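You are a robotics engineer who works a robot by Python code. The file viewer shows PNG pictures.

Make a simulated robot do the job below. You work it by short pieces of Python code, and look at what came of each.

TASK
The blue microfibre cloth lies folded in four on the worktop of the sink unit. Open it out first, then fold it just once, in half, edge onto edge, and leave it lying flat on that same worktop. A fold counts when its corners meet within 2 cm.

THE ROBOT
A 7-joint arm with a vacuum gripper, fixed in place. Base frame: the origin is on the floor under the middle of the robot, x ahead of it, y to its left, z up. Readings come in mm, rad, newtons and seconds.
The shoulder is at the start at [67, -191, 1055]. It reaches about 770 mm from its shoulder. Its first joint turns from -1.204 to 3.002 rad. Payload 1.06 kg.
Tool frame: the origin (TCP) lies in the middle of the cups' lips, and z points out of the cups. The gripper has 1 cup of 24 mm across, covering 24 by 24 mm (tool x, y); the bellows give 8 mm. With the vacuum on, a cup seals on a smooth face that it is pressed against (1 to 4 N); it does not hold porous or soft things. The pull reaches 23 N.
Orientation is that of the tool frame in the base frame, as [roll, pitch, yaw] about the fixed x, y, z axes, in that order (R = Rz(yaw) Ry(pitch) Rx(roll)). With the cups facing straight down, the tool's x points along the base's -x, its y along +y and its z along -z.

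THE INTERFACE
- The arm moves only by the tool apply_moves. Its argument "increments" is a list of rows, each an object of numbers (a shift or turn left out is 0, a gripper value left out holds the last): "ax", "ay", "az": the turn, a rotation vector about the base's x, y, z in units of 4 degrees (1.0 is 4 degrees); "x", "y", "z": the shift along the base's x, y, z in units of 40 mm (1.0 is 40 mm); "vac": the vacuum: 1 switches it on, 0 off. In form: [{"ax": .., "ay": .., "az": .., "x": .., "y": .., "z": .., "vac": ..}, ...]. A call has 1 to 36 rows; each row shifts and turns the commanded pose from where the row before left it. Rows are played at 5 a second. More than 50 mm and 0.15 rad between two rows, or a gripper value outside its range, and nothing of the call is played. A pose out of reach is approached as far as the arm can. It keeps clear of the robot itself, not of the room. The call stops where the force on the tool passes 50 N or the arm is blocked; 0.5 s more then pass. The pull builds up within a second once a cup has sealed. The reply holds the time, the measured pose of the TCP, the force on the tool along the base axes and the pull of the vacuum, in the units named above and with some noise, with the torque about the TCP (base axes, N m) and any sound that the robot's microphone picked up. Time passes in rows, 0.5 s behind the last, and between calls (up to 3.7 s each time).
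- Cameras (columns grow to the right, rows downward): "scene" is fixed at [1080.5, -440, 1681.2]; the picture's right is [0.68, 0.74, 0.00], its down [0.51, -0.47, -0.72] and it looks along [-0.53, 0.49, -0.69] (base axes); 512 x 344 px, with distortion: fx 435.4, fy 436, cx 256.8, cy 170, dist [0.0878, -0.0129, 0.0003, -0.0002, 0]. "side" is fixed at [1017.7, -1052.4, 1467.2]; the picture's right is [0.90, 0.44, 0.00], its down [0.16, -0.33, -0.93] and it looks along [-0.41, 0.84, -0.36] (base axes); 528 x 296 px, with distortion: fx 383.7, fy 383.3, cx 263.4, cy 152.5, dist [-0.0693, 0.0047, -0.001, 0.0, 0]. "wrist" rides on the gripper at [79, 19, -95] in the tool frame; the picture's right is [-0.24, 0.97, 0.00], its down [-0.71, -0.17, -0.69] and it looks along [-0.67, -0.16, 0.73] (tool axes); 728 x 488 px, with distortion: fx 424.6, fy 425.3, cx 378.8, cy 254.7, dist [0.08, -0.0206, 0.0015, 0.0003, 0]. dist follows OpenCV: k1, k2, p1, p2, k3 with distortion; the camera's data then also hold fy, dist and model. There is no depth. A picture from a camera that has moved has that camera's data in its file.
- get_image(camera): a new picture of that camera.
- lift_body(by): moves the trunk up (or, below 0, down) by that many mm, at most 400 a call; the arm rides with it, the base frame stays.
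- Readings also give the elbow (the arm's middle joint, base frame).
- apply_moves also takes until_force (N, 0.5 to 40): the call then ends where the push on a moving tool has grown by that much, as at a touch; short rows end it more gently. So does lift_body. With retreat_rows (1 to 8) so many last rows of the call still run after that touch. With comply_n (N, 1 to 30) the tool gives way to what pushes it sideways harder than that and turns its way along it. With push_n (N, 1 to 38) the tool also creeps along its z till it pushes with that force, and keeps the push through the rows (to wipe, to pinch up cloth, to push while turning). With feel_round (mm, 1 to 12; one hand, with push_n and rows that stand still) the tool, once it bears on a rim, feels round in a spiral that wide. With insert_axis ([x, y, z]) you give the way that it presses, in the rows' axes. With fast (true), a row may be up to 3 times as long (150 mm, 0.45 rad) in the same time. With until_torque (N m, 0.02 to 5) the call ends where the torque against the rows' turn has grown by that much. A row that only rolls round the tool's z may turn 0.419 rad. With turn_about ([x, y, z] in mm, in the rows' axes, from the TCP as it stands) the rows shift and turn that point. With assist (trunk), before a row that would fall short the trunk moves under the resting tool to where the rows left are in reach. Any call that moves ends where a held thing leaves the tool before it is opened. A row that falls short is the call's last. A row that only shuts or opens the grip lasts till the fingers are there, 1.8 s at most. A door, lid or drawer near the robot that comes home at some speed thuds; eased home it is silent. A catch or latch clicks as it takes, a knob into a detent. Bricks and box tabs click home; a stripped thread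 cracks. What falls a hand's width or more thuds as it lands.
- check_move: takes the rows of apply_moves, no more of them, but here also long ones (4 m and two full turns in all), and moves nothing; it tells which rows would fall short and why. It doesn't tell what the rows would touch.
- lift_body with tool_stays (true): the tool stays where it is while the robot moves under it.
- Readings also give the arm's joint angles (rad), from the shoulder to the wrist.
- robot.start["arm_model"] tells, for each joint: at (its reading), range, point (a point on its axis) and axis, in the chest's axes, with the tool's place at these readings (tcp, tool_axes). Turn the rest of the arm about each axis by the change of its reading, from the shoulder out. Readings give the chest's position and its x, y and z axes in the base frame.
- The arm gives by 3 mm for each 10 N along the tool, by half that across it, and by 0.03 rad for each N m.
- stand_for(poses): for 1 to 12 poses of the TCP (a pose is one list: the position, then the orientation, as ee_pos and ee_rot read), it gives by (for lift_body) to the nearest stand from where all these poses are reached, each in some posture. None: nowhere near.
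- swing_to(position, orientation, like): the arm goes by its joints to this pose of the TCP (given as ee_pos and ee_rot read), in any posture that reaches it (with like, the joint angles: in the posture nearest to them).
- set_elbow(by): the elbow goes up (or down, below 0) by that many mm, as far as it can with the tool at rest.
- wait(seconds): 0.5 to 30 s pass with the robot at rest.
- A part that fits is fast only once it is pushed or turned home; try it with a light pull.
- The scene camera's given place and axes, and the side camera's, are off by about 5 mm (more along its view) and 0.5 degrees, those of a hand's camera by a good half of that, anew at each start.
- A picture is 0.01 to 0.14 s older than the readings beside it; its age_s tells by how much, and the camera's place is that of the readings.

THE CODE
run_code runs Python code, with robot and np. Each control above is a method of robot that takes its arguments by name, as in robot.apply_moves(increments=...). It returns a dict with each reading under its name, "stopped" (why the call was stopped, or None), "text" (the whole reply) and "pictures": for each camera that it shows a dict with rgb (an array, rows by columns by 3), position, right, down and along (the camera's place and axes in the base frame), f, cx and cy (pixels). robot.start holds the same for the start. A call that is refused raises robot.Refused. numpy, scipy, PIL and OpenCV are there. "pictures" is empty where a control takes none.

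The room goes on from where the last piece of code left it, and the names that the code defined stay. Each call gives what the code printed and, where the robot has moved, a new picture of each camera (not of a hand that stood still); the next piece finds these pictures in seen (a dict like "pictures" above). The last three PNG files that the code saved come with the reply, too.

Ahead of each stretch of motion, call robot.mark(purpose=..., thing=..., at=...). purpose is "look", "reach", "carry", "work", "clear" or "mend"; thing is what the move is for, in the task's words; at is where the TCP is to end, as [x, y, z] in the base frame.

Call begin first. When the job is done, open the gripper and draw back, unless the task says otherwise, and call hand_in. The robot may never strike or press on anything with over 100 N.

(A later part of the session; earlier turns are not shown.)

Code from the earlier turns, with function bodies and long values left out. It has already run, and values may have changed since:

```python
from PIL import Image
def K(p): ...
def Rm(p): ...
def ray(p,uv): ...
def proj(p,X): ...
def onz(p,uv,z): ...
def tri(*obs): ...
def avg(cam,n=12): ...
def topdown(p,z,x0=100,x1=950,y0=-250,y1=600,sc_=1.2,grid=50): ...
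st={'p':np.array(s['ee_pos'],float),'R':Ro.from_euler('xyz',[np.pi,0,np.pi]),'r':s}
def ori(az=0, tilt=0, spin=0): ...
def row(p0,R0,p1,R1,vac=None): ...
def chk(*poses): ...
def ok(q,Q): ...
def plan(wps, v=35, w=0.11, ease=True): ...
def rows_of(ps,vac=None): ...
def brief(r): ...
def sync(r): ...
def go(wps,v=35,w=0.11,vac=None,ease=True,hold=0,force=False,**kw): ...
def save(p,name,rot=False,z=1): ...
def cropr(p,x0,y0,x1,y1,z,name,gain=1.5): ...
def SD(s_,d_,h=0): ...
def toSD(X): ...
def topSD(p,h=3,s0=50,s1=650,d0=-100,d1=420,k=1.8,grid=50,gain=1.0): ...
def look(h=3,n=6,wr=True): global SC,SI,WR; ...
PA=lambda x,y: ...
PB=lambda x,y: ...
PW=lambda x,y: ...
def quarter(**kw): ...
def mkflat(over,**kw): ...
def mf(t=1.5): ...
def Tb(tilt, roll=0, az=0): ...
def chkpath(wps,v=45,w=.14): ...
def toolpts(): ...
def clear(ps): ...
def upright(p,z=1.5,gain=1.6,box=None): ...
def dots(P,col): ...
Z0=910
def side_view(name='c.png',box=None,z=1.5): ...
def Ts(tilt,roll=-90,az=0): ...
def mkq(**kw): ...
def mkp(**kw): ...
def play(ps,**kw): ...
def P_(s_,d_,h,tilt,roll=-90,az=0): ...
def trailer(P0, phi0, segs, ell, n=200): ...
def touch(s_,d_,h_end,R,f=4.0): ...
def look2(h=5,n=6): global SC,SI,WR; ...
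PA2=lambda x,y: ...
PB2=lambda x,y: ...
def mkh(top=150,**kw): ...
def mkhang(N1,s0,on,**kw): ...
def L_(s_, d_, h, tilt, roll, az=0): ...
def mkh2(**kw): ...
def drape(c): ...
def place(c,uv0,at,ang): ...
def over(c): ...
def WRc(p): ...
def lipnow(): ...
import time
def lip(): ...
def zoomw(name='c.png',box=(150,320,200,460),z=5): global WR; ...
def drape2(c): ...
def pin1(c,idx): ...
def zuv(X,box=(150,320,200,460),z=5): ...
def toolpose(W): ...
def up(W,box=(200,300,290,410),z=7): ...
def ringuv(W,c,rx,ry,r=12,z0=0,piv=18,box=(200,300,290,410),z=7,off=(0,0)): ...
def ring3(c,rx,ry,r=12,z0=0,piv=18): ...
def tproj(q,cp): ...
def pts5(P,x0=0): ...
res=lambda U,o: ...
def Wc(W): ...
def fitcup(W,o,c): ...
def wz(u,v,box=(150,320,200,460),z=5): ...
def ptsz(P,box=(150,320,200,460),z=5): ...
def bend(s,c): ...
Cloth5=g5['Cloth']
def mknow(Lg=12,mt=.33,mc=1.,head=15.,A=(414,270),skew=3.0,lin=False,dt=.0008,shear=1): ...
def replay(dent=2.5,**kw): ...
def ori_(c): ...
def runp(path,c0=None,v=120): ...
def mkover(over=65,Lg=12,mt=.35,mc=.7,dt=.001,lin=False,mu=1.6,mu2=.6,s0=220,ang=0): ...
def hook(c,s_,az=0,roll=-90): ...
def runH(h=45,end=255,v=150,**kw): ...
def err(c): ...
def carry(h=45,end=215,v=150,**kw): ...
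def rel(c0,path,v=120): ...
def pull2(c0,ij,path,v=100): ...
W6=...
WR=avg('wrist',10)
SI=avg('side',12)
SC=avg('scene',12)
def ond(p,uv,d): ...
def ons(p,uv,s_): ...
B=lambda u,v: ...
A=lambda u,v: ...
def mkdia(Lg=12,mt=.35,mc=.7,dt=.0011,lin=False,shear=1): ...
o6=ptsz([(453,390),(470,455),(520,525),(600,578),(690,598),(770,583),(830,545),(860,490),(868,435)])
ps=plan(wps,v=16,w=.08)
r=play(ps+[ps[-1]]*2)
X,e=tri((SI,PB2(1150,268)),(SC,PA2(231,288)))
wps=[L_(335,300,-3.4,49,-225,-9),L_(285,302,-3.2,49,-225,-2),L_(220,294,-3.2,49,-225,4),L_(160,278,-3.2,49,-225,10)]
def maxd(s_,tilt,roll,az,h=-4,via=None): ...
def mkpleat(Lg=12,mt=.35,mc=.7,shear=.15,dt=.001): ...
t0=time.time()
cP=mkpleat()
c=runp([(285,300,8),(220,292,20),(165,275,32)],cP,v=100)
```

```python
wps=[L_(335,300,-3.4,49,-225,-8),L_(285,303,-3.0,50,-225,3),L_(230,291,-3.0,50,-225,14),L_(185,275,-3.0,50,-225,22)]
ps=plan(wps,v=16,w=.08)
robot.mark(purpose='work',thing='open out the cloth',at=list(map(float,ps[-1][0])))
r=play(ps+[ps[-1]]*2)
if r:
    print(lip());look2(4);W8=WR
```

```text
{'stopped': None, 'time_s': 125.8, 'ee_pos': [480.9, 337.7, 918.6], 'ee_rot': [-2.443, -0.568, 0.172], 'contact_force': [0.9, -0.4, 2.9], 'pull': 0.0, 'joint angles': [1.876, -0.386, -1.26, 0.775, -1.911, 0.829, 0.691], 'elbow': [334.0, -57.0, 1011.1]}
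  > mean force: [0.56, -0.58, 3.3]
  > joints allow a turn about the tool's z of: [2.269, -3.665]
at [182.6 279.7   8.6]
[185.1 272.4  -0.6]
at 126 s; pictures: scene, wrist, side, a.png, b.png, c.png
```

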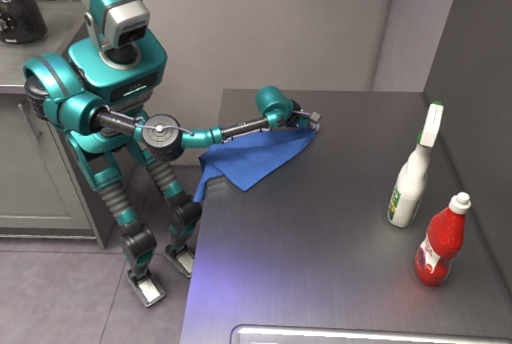

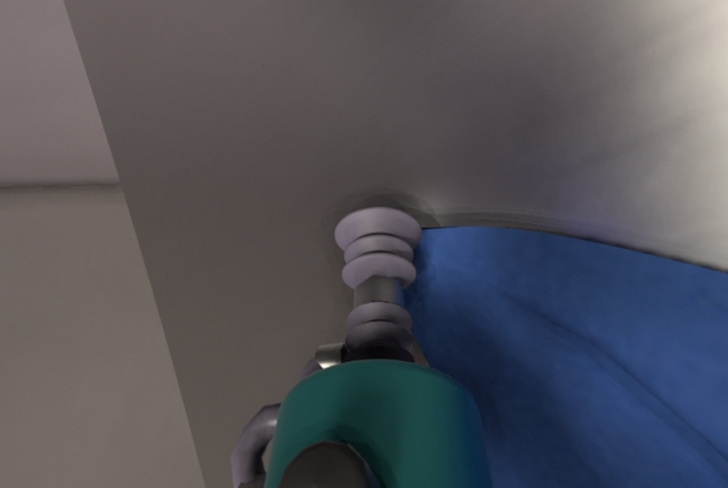

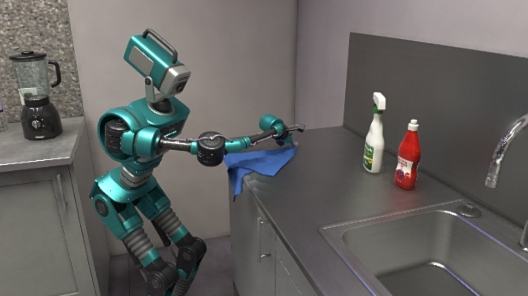

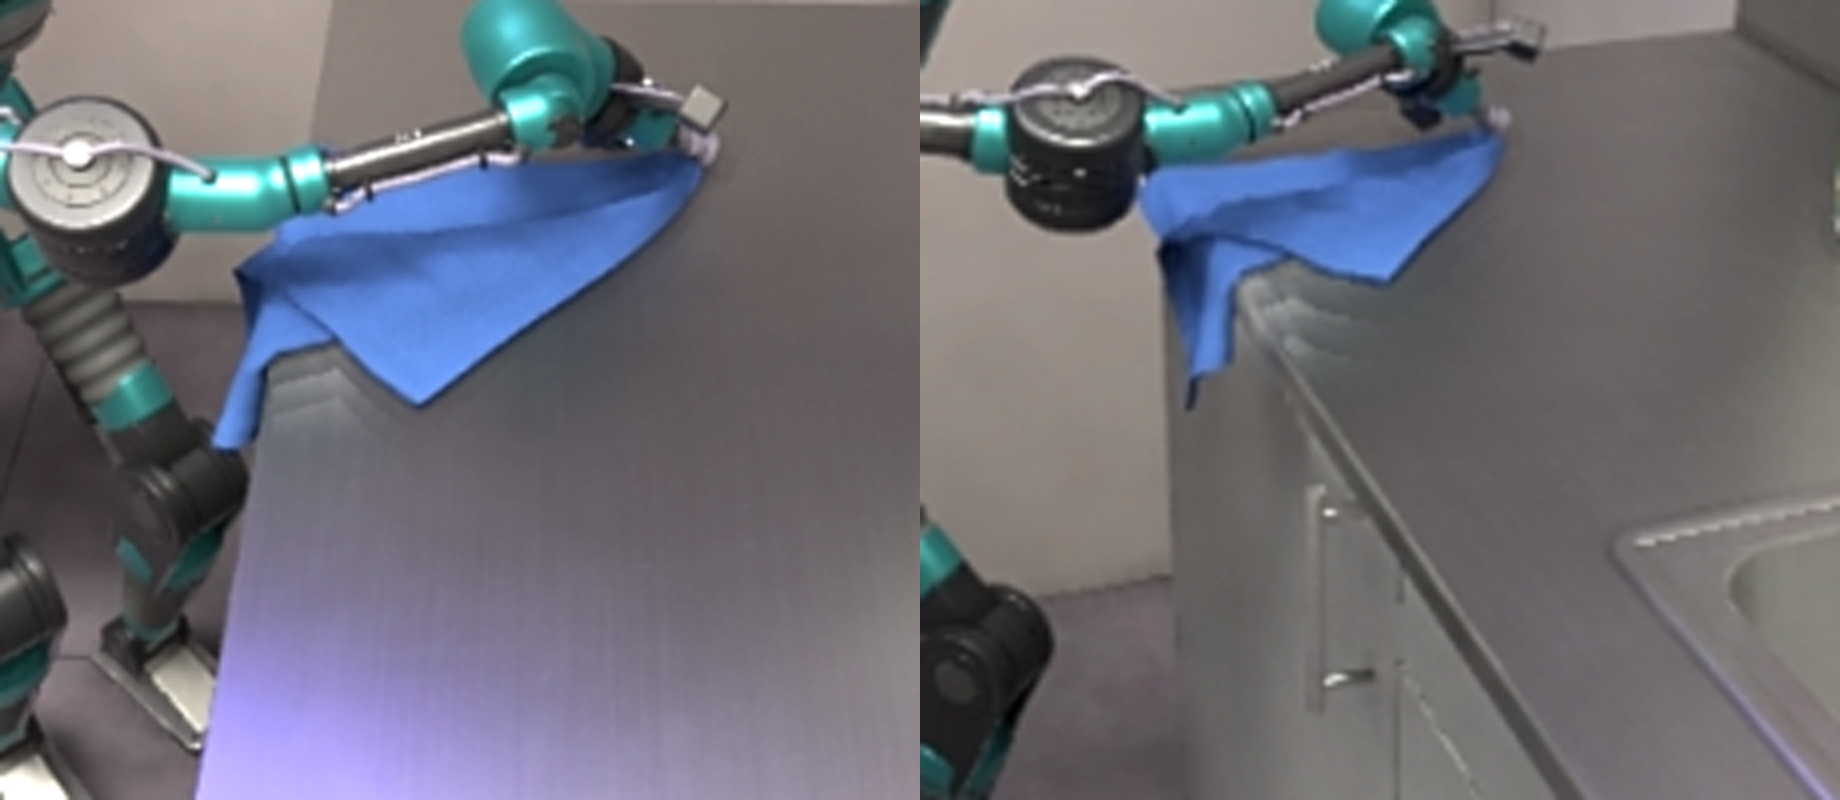

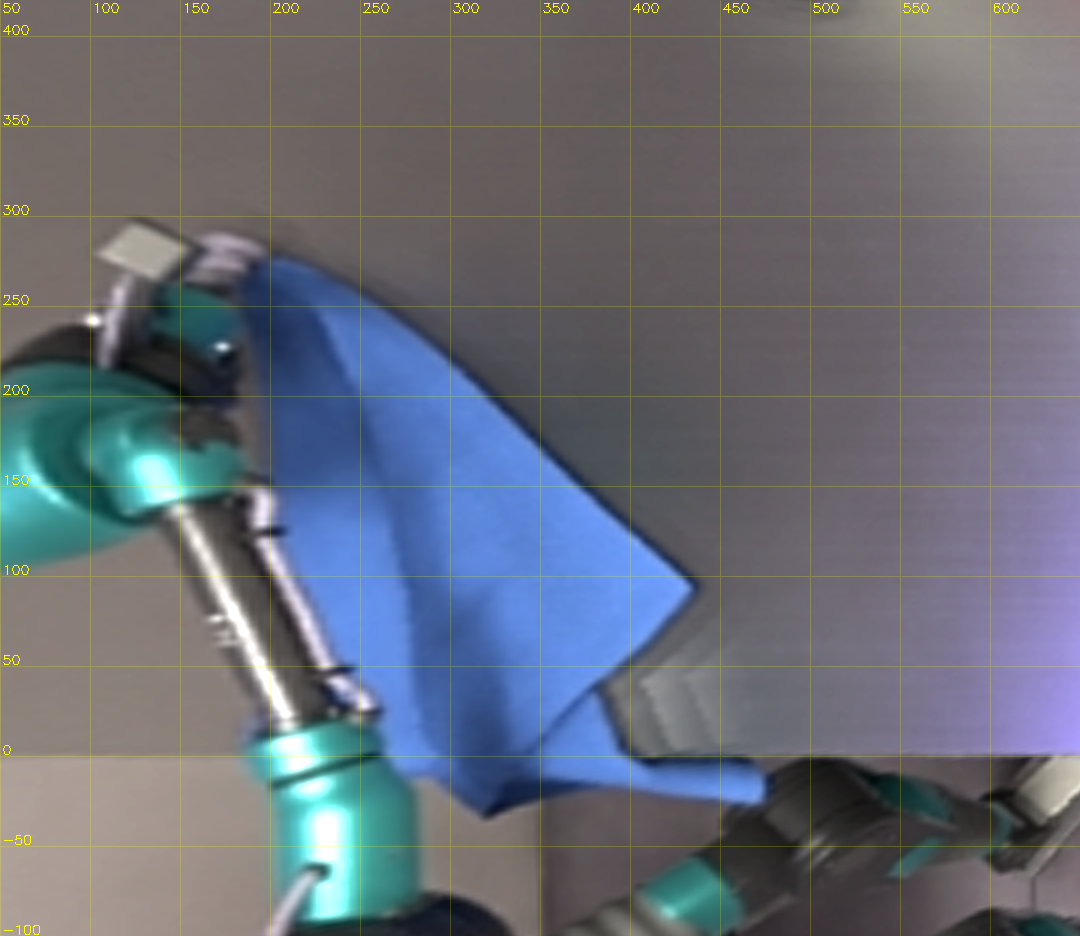

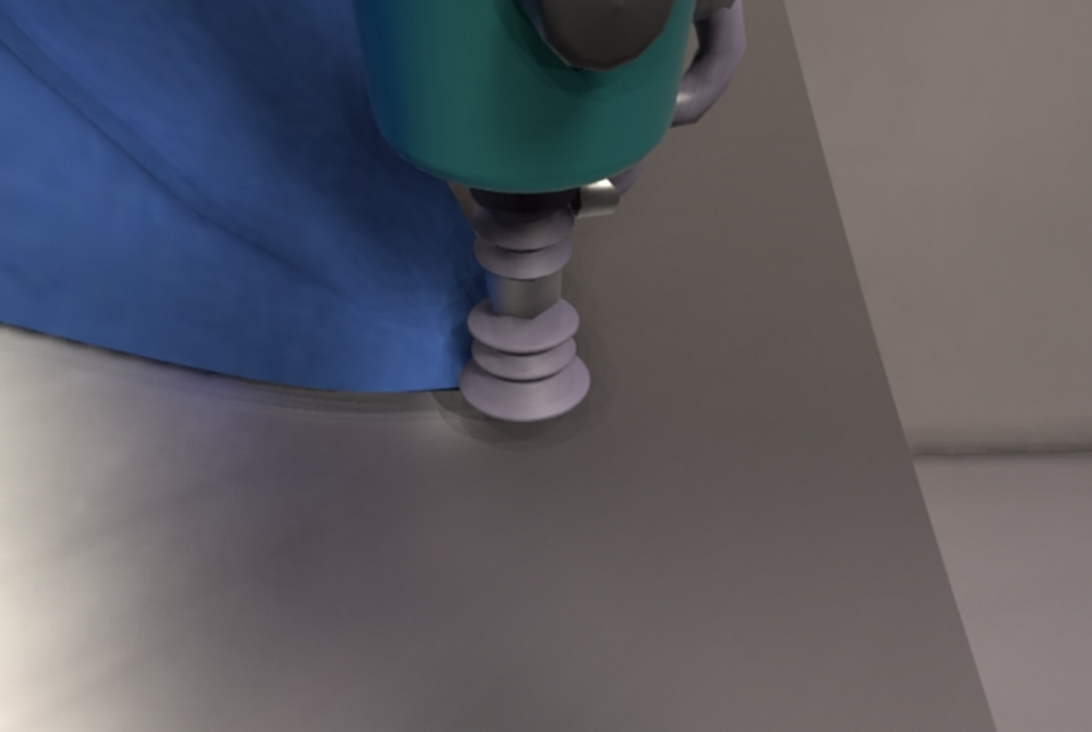

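```python
wps=[L_(185,273,12,50,-225,22),L_(205,260,50,48,-230,17),L_(300,185,65,42,-250,-2),L_(385,110,45,36,-268,-18),L_(402,92,12,35,-270,-20)]
print(chkpath(wps+[L_(402,92,-4,35,-270,-20),L_(450,160,-4,40,-270,-20),L_(490,230,-4,48,-270,-22),L_(525,280,-4,55,-270,-24)]))
ps=plan(wps,v=30,w=.13);print(len(ps))
robot.mark(purpose='reach',thing='corner of the cloth on top of the pleat',at=list(map(float,L_(402,92,0,35,-270,-20)[0])))
r=play(ps)
if r:
    print(lip());look2(4)
```

```text
every row is in reach
14
{'stopped': None, 'time_s': 129.2, 'ee_pos': [510.7, 50.8, 930.7], 'ee_rot': [-2.529, 0.002, -1.131], 'contact_force': [-0.8, -0.3, -0.3], 'pull': 0.0, 'joint angles': [1.948, 0.333, -1.244, 1.642, -2.126, 1.431, 2.37], 'elbow': [358.4, -264.2, 1027.6]}
  > joints allow a turn about the tool's z of: [1.222, -5.585]
at [406.5  97.9  20.7]
[402.9  88.8  13.8]
at 129 s; pictures: scene, wrist, side, a.png, b.png, c.png
```

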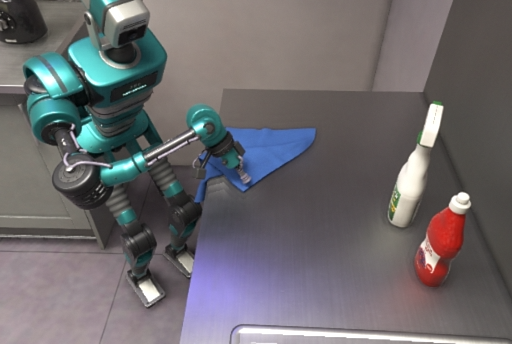

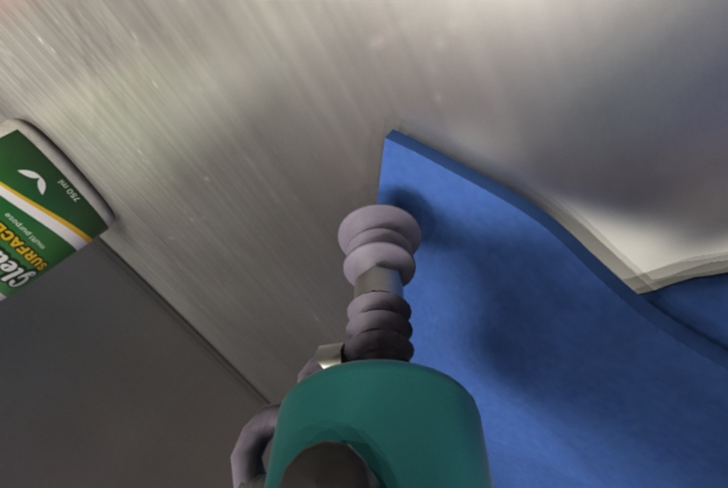

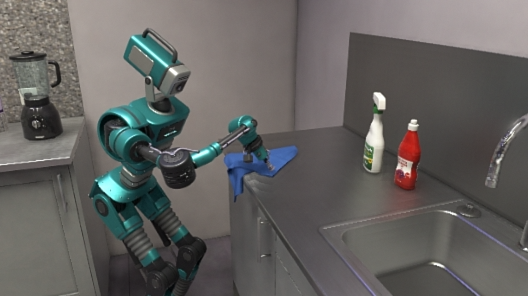

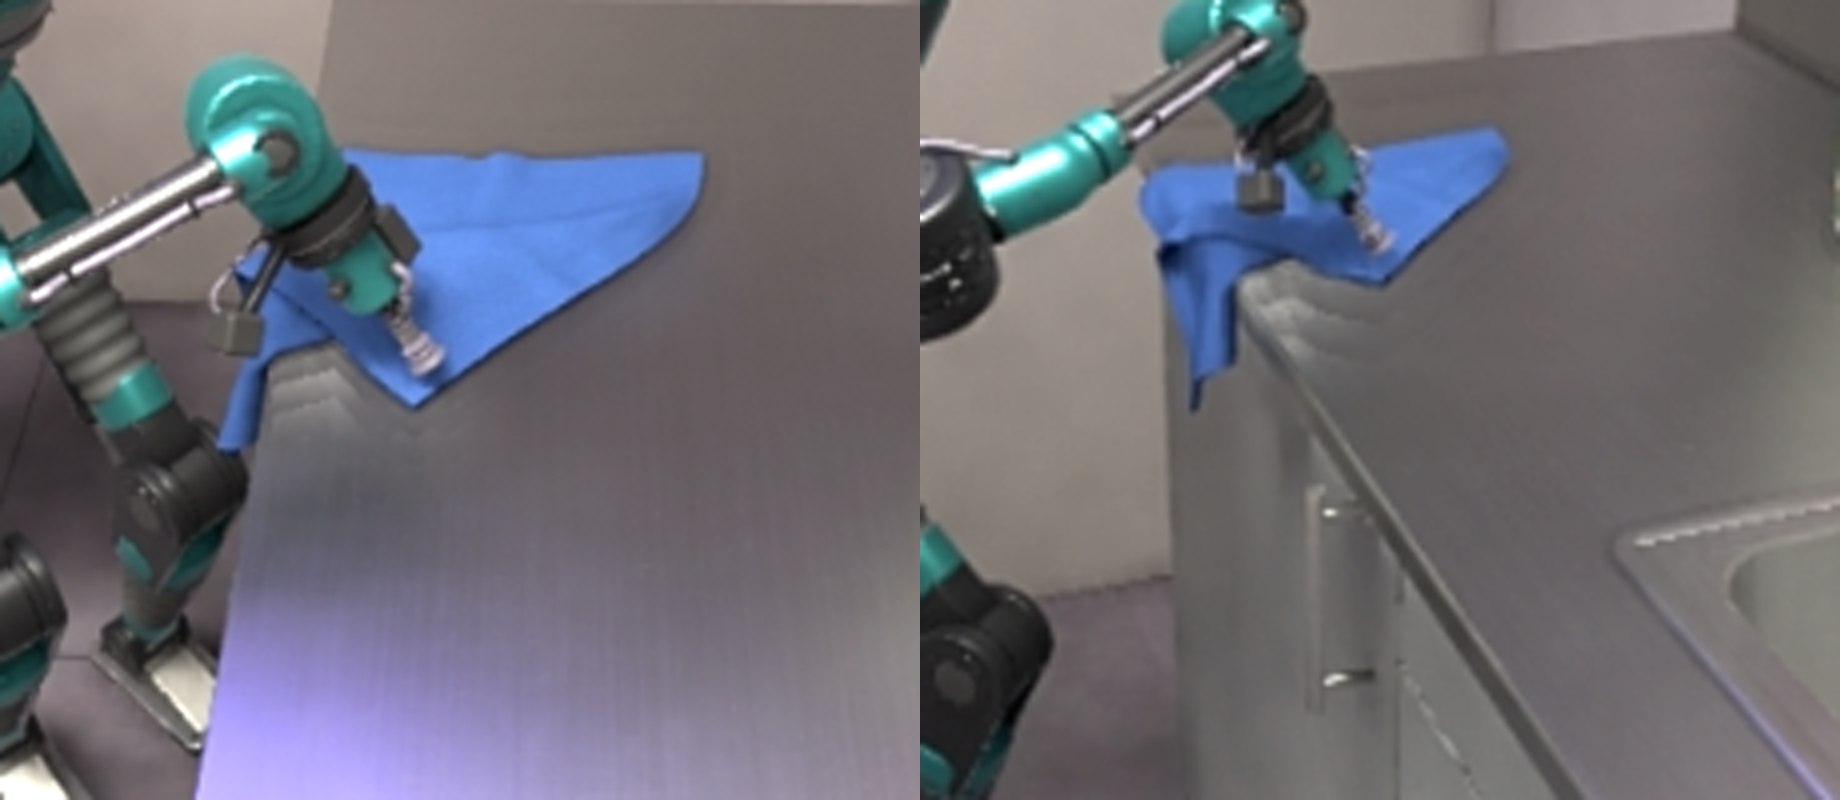

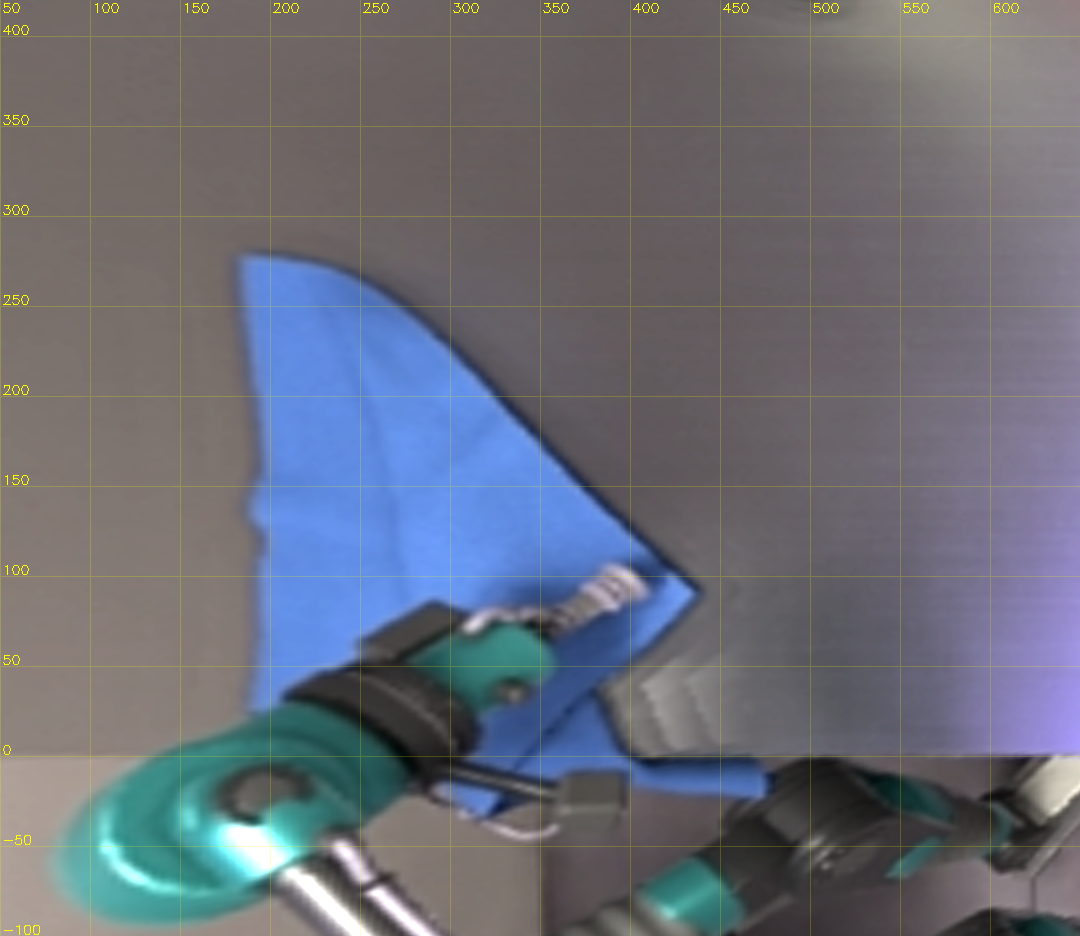

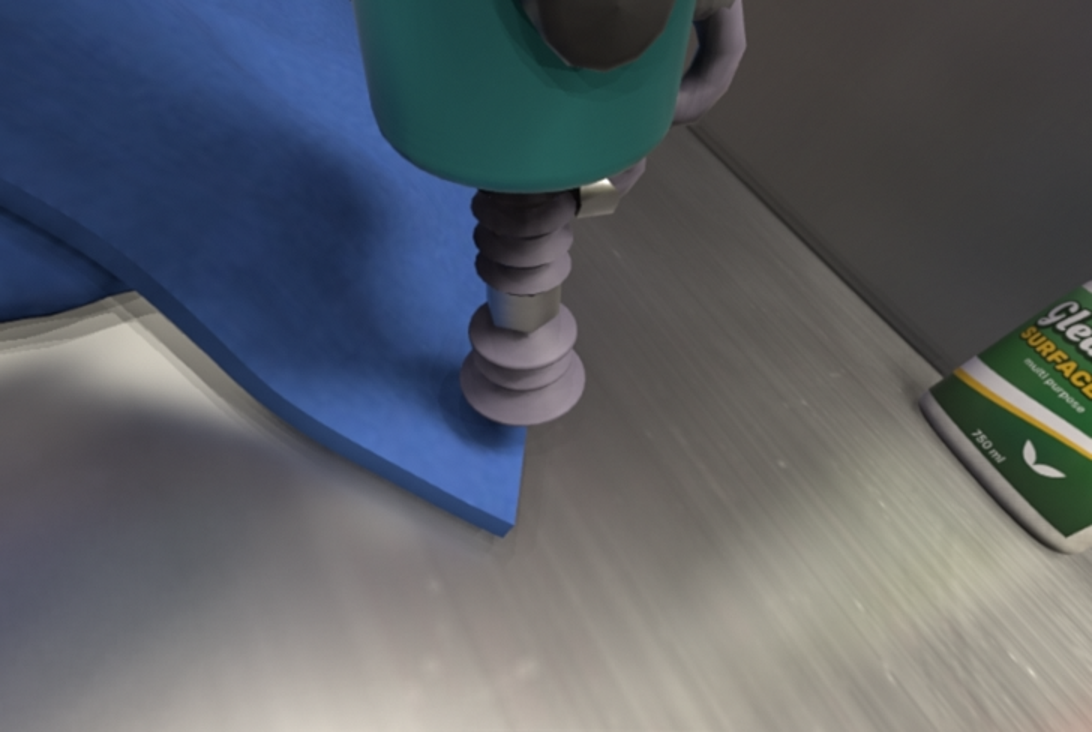

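```python
ps=[L_(404,91,6,35,-270,-20),L_(405,91,0,35,-270,-20),L_(406,92.5,-4,35,-270,-20),L_(407,94,-4,35,-270,-20)]
p_,R_=st['p'],st['R'];st['p'],st['R']=ps[-1]
wps=[L_(452,150,-4,39,-270,-20),L_(492,222,-3.8,47,-270,-21)]
ps+=plan(wps,v=16,w=.1);st['p'],st['R']=p_,R_
robot.mark(purpose='work',thing='pull the pleat out of the cloth',at=list(map(float,ps[-1][0])))
r=play(ps+[ps[-1]]*2)
if r:
    print(lip());look2(4)
```

```text
{'stopped': None, 'time_s': 132.8, 'ee_pos': [665.0, 81.3, 918.7], 'ee_rot': [-2.321, 0.001, -1.147], 'contact_force': [-1.1, -0.6, 4.0], 'pull': 0.1, 'joint angles': [1.929, 0.096, -1.206, 0.948, -2.222, 0.991, 2.005], 'elbow': [365.9, -195.1, 1019.5]}
  > mean force: [-1.17, -0.25, 3.39]
  > joints allow a turn about the tool's z of: [1.047, -5.061]
at [494.1 228.6   8.7]
[ 4.909e+02  2.211e+02 -1.000e-01]
at 133 s; pictures: scene, wrist, side, a.png, b.png, c.png
```

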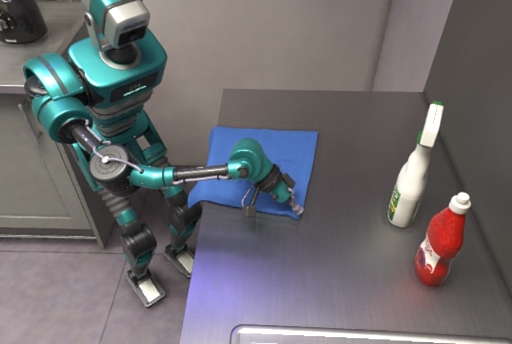

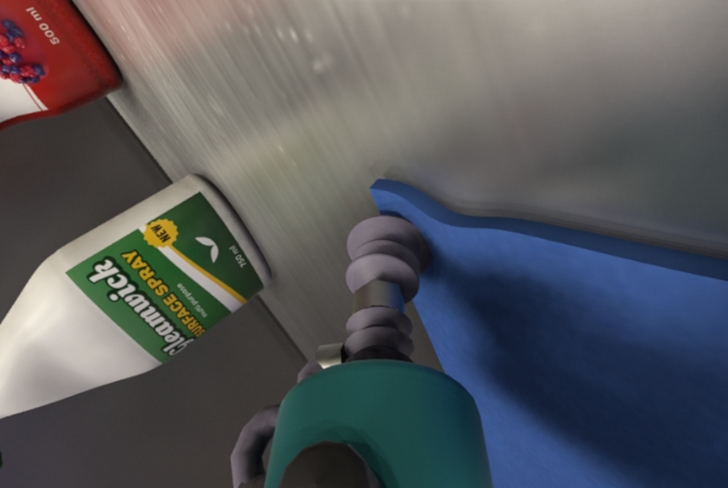

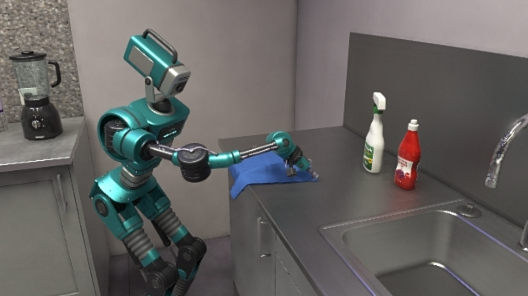

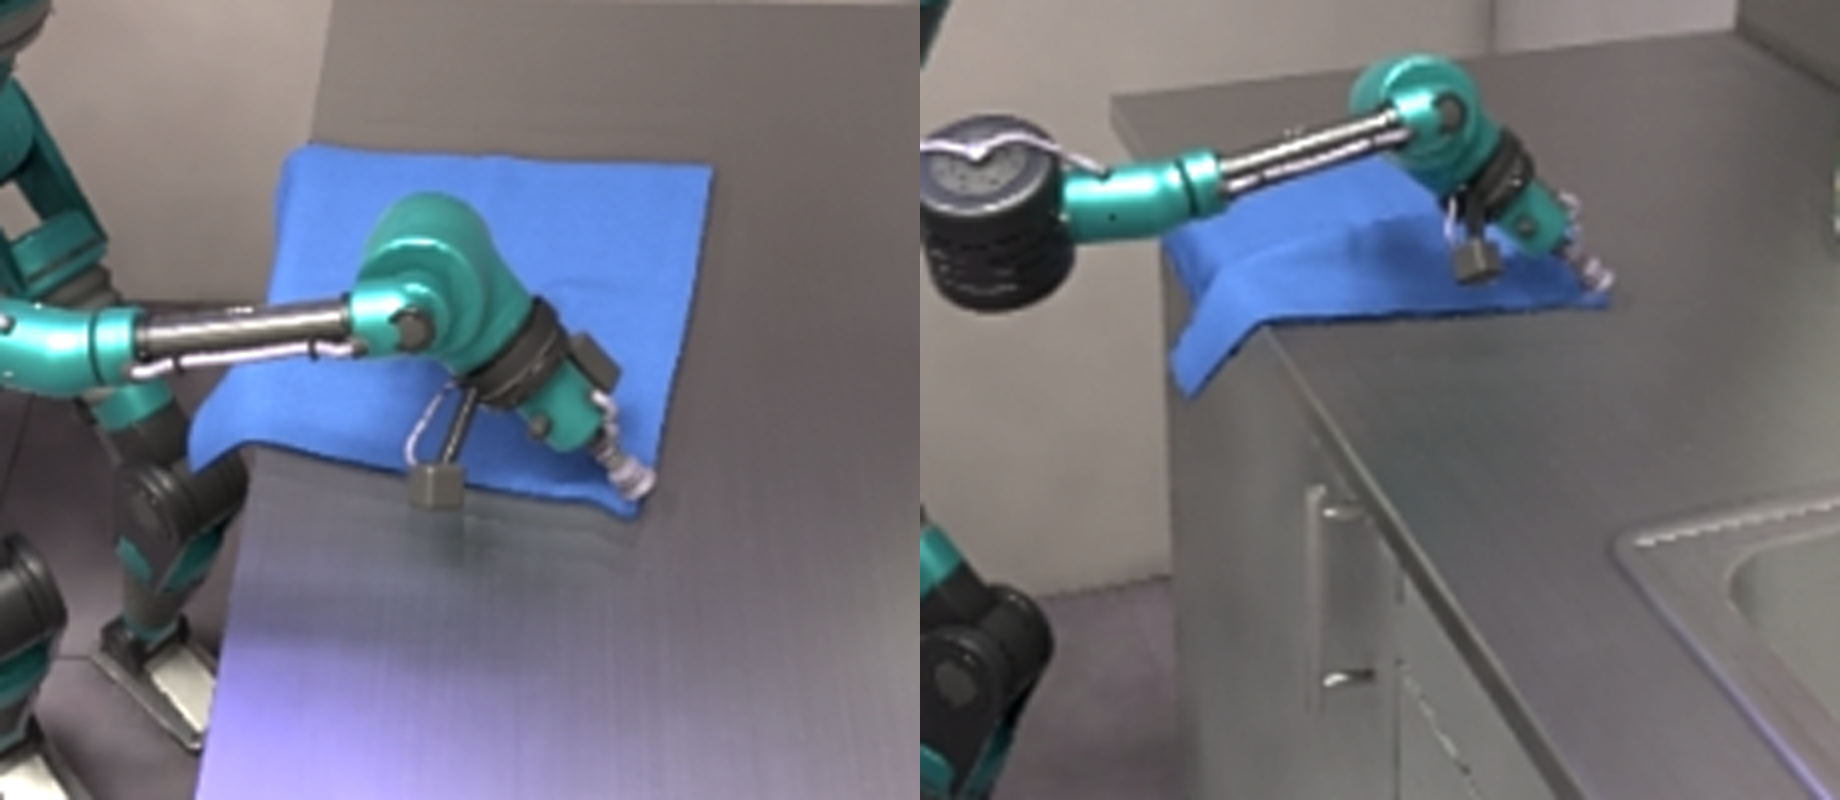

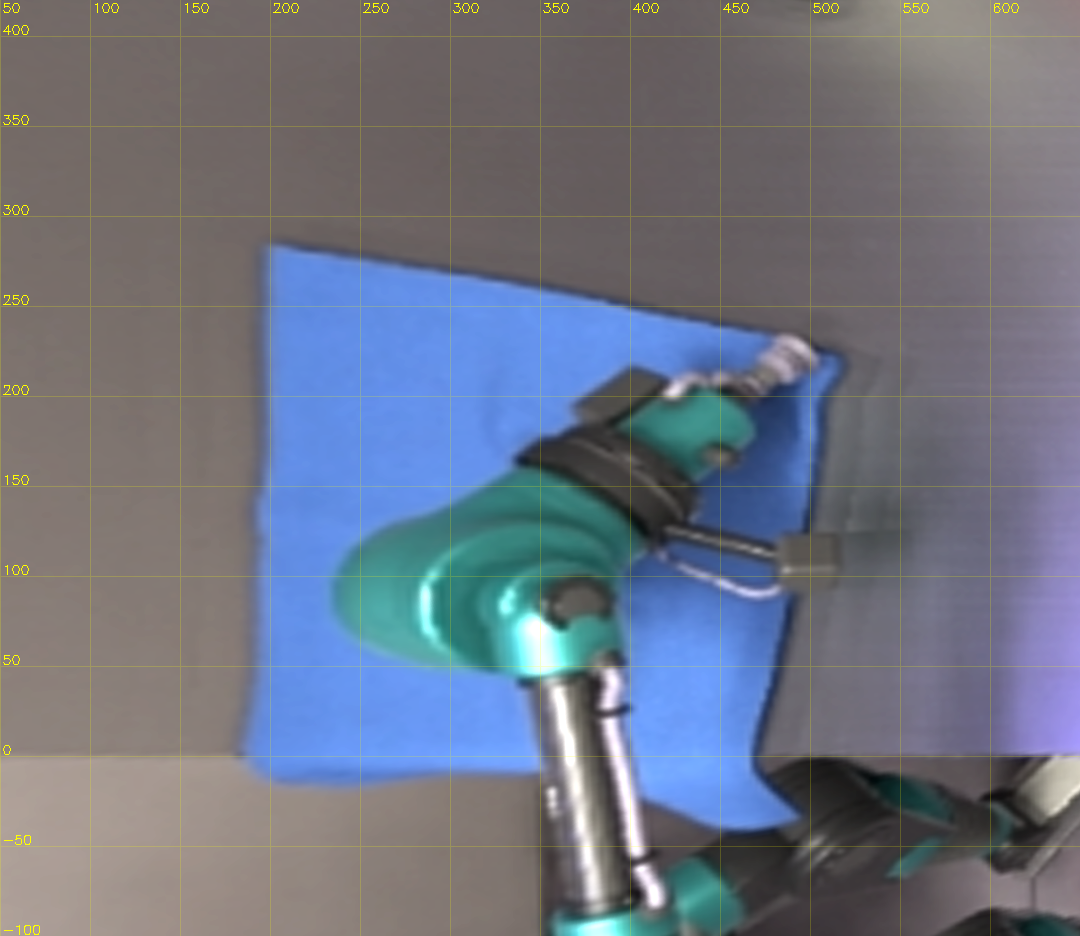

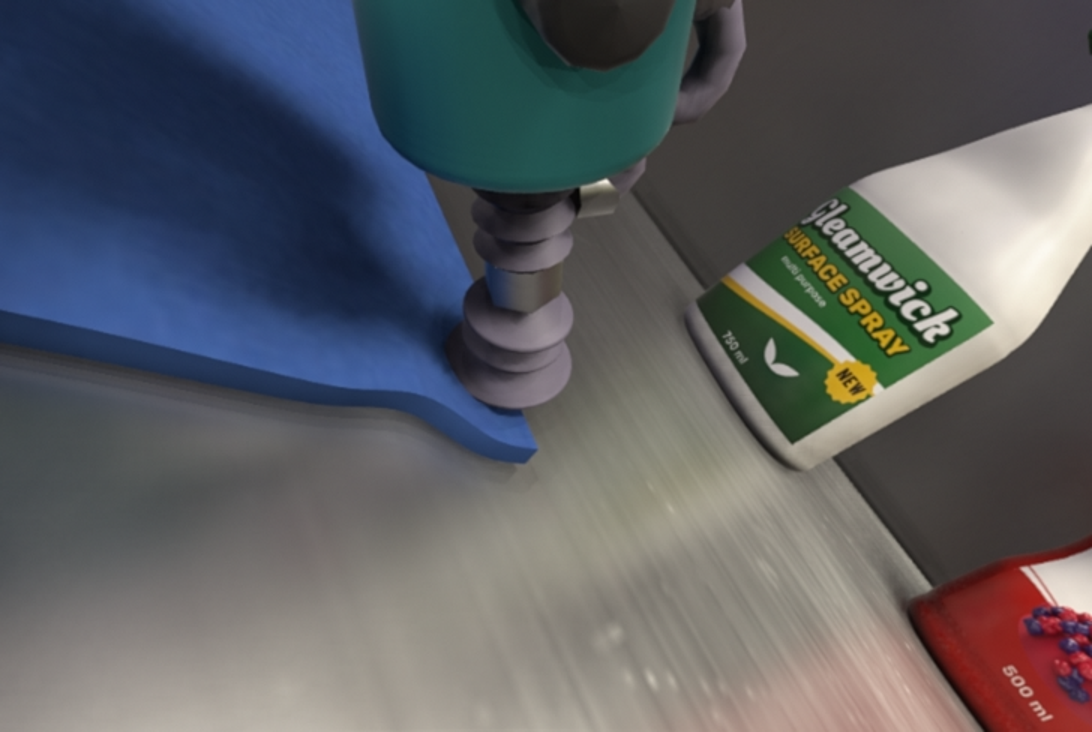

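```python
wps=[L_(512,252,-3.5,52,-270,-21),L_(530,284,-3.2,57,-270,-22)]
ps=plan(wps,v=14,w=.1)
robot.mark(purpose='work',thing='pull the pleat out of the cloth',at=list(map(float,ps[-1][0])))
r=play(ps+[ps[-1]]*2)
if r:
    print(lip());look2(4)
```

```text
{'stopped': None, 'time_s': 135.1, 'ee_pos': [733.9, 96.0, 920.0], 'ee_rot': [-2.15, 0.003, -1.166], 'contact_force': [-1.1, -0.3, 4.5], 'pull': 0.1, 'joint angles': [1.941, -0.148, -1.082, 0.372, -2.194, 0.625, 1.688], 'elbow': [360.2, -119.4, 1029.1]}
  > mean force: [-1.09, -0.23, 4.2]
  > joints allow a turn about the tool's z of: [1.396, -4.712]
at [532.4 287.7  10. ]
[529.7 281.7  -0. ]
at 135 s; pictures: scene, wrist, side, a.png, b.png, c.png
```

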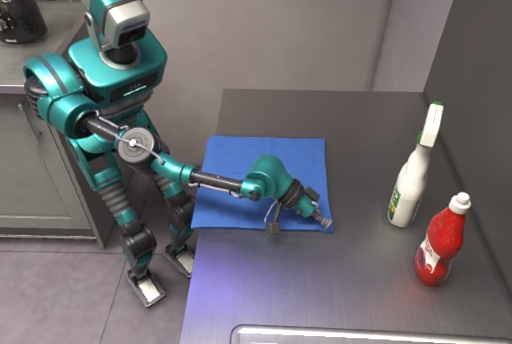

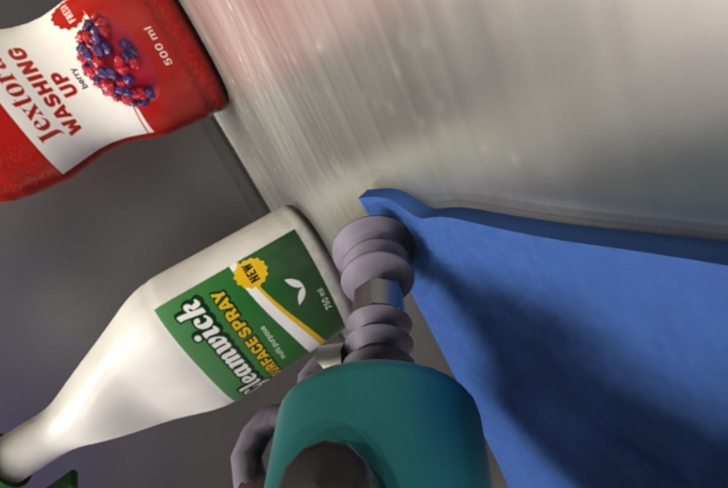

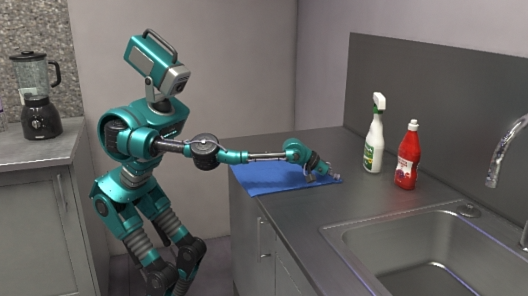

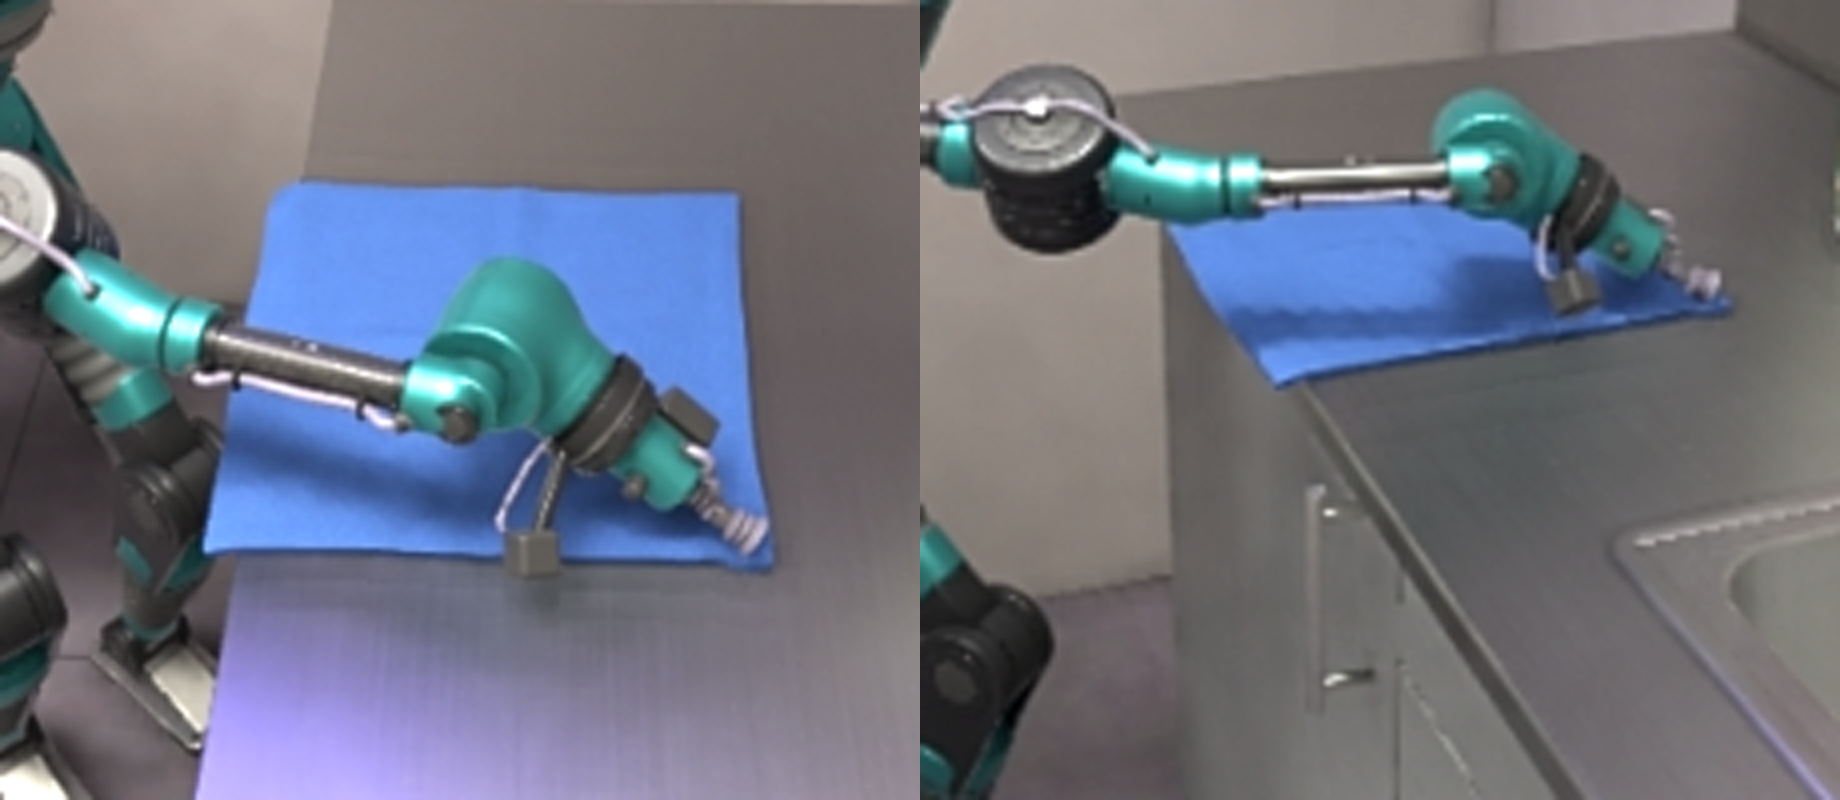

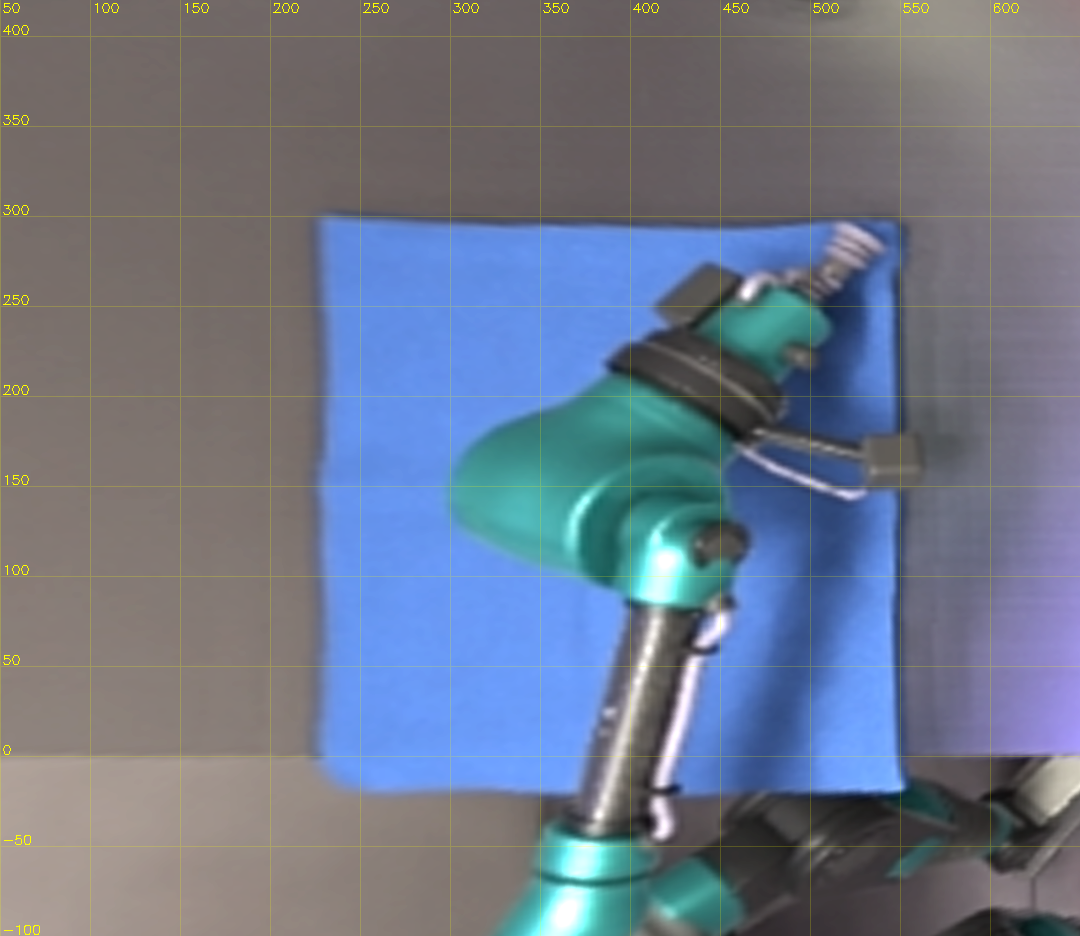

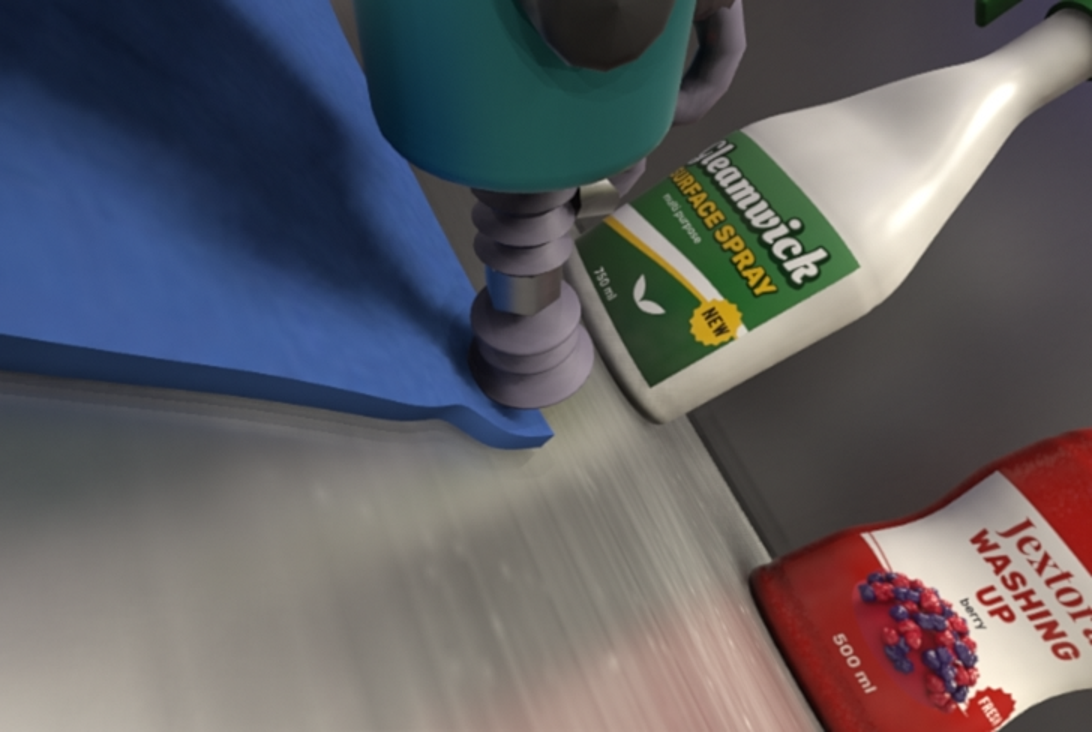

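```python
def outline(p,h=4):
    im=topSD(p,h,150,620,-60,380,2,1000).astype(float);b=im[...,2]-im[...,0]
    return im,b
im,b=outline(SC)
def cross_(v,thr=35):
    i=np.where(v>thr)[0]
    return (i[0],i[-1]) if len(i) else (np.nan,np.nan)
print('far',[(s_,float(380-cross_(b[:,int((s_-150)*2)])[0]/2)) for s_ in range(240,550,30)])
print('right',[(d_,float(150+cross_(b[int((380-d_)*2),:860])[1]/2)) for d_ in range(290,-20,-30)])
print('left',[(d_,float(150+cross_(b[int((380-d_)*2),:860])[0]/2)) for d_ in range(290,-20,-30)])
for sh in (1,.3,.1,.04):
    c=Cloth5(N=17,L=320,th=4.,mt=.35,mc=.7,mu=1.6,shear=sh,dt=.001,Lg=12)
    place(c,np.array([320,320.]),np.array([508,232.]),-10);c.damp=8;c.move(t=.3);c.damp=2
    c.put(np.r_[c.x[15,15,:2],3]);pin1(c,[15*17+15]);c.move(c.p+[38,62,0],v=70);c.move(t=.2)
    f=c.x[::2,-1,:2];r_=c.x[-1,::2,:2];dev=lambda P:np.cross((P[-1]-P[0])/np.linalg.norm(P[-1]-P[0]),P-P[0]).round(1).tolist()
    print(sh,c.corners()[:,:2].tolist(),dev(f),dev(r_))
```

```text
far [(240, 300.0), (270, 298.5), (300, 297.0), (330, 295.5), (360, 296.0), (390, 295.5), (420, 295.0), (450, 294.0), (480, 295.5), (510, 297.5), (540, 297.5)]
right [(290, 551.0), (260, 548.0), (230, 549.0), (200, 550.0), (170, 489.5), (140, 551.5), (110, 550.5), (80, 549.5), (50, 550.0), (20, 551.5), (-10, 553.5)]
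left [(290, 226.5), (260, 227.5), (230, 230.0), (200, 229.5), (170, 229.0), (140, 226.5), (110, 227.0), (80, 229.0), (50, 228.0), (20, 226.5), (-10, 231.0)]
1 [[219.0, -4.0], [222.0, 299.0], [539.0, -5.0], [543.0, 297.0]] [0.0, -0.1, -0.2, -0.2, -0.3, -0.3, -0.2, -0.0, 0.0] [0.0, -0.2, -0.2, -0.1, -0.1, -0.1, -0.1, -0.1, 0.0]
0.3 [[217.0, -4.0], [222.0, 299.0], [537.0, -4.0], [542.0, 296.0]] [0.0, -0.3, -0.5, -0.6, -0.7, -0.7, -0.5, -0.0, 0.0] [0.0, -0.2, -0.1, 0.0, 0.1, 0.1, 0.1, -0.1, 0.0]
0.1 [[210.0, -5.0], [221.0, 298.0], [530.0, -4.0], [542.0, 295.0]] [0.0, -0.9, -1.4, -1.7, -1.7, -1.5, -1.0, 0.1, -0.0] [0.0, 0.1, 0.5, 0.8, 0.8, 0.7, 0.4, -0.4, 0.0]
0.04 [[200.0, -5.0], [221.0, 296.0], [521.0, -4.0], [541.0, 293.0]] [0.0, -1.9, -3.0, -3.6, -3.6, -3.1, -1.9, 0.3, 0.0] [0.0, 0.7, 1.6, 2.0, 1.9, 1.5, 0.6, -0.8, 0.0]
at 135 s; pictures: none, as the robot has not moved
```

```python
def mkover(over=65,Lg=12,mt=.35,mc=.7,dt=.001,lin=False,mu=1.6,mu2=.6,s0=220,ang=0,shear=.05):
    c=Cloth5(N=17,L=320,th=4.,mt=mt,mc=mc,mu=mu,shear=shear,dt=dt,Lg=Lg);c.lin=lin;c.mu2=mu2
    a=np.radians(ang);R2=np.array([[np.cos(a),-np.sin(a)],[np.sin(a),np.cos(a)]])
    c.x[...,:2]=(c.uv-[160,0])@R2.T+[s0+160,-over];drape2(c);c.x+=np.random.RandomState(1).randn(*c.x.shape)*.03
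    c.damp=8;c.move(t=.35,snap=0);c.damp=2;return c
def full(h=45,end=185,v=150,relp=((10,35,55),(20,20,30),(20,70,30)),**kw):
    c=mkover(**kw);hook(c,380)
    c.move([380,35,min(h,40)],Ts(90),v=v);c.move([380,100,h],Ts(86),v=v);c.move([380,end,45],Ts(80),v=v);k0=c.corners().tolist();m=c.x[8,0].round()
    for dd,hh,t in relp:c.move([380,end+dd,hh],Ts(t),v=120)
    c.move(t=.5);print(h,kw,k0,m,'\n    ',err(c),round(time.time()-t0));return c
t0=time.time()
cs=[full(45,mc=.4),full(45,mc=1.),full(80,mc=1.),full(45,mc=.7,Lg=9),full(45,mc=.7,Lg=16,lin=True)]
Image.fromarray(np.vstack([c.sheet(views=((-40,40),),n=7,W=260,c=(380,110,0),k=.55) for c in cs])).save('a.png')
```

```text
45 {'mc': 0.4} [[287.0, 76.0, 2.0], [220.0, 261.0, 2.0], [487.0, 80.0, 2.0], [540.0, 261.0, 2.0]] [383. 174.  61.] 
     ([3.0, -39.0], [3.0, -40.0], [3.0, -40.0], 'zmax', np.float64(10.0)) 13
45 {'mc': 1.0} [[299.0, 67.0, 2.0], [221.0, 285.0, 2.0], [483.0, 68.0, 2.0], [541.0, 285.0, 2.0]] [387. 170.  60.] 
     ([18.0, -124.0], [-53.0, -162.0], [3.0, -89.0], 'zmax', np.float64(29.0)) 25
80 {'mc': 1.0} [[304.0, 62.0, 2.0], [220.0, 256.0, 2.0], [465.0, 61.0, 2.0], [540.0, 256.0, 2.0]] [380. 172.  63.] 
     ([48.0, -116.0], [-100.0, -151.0], [-5.0, -59.0], 'zmax', np.float64(109.0)) 38
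45 {'mc': 0.7, 'Lg': 9} [[282.0, 77.0, 22.0], [221.0, 266.0, 2.0], [478.0, 79.0, 3.0], [541.0, 266.0, 2.0]] [383. 158.  75.] 
     ([11.0, -69.0], [1.0, -40.0], [1.0, -39.0], 'zmax', np.float64(25.0)) 52
45 {'mc': 0.7, 'Lg': 16, 'lin': True} [[304.0, 69.0, 2.0], [221.0, 267.0, 2.0], [461.0, 63.0, 2.0], [542.0, 264.0, 2.0]] [381. 168.  73.] 
     ([72.0, -170.0], [-92.0, -184.0], [1.0, -83.0], 'zmax', np.float64(93.0)) 65
at 135 s; pictures: a.png
```

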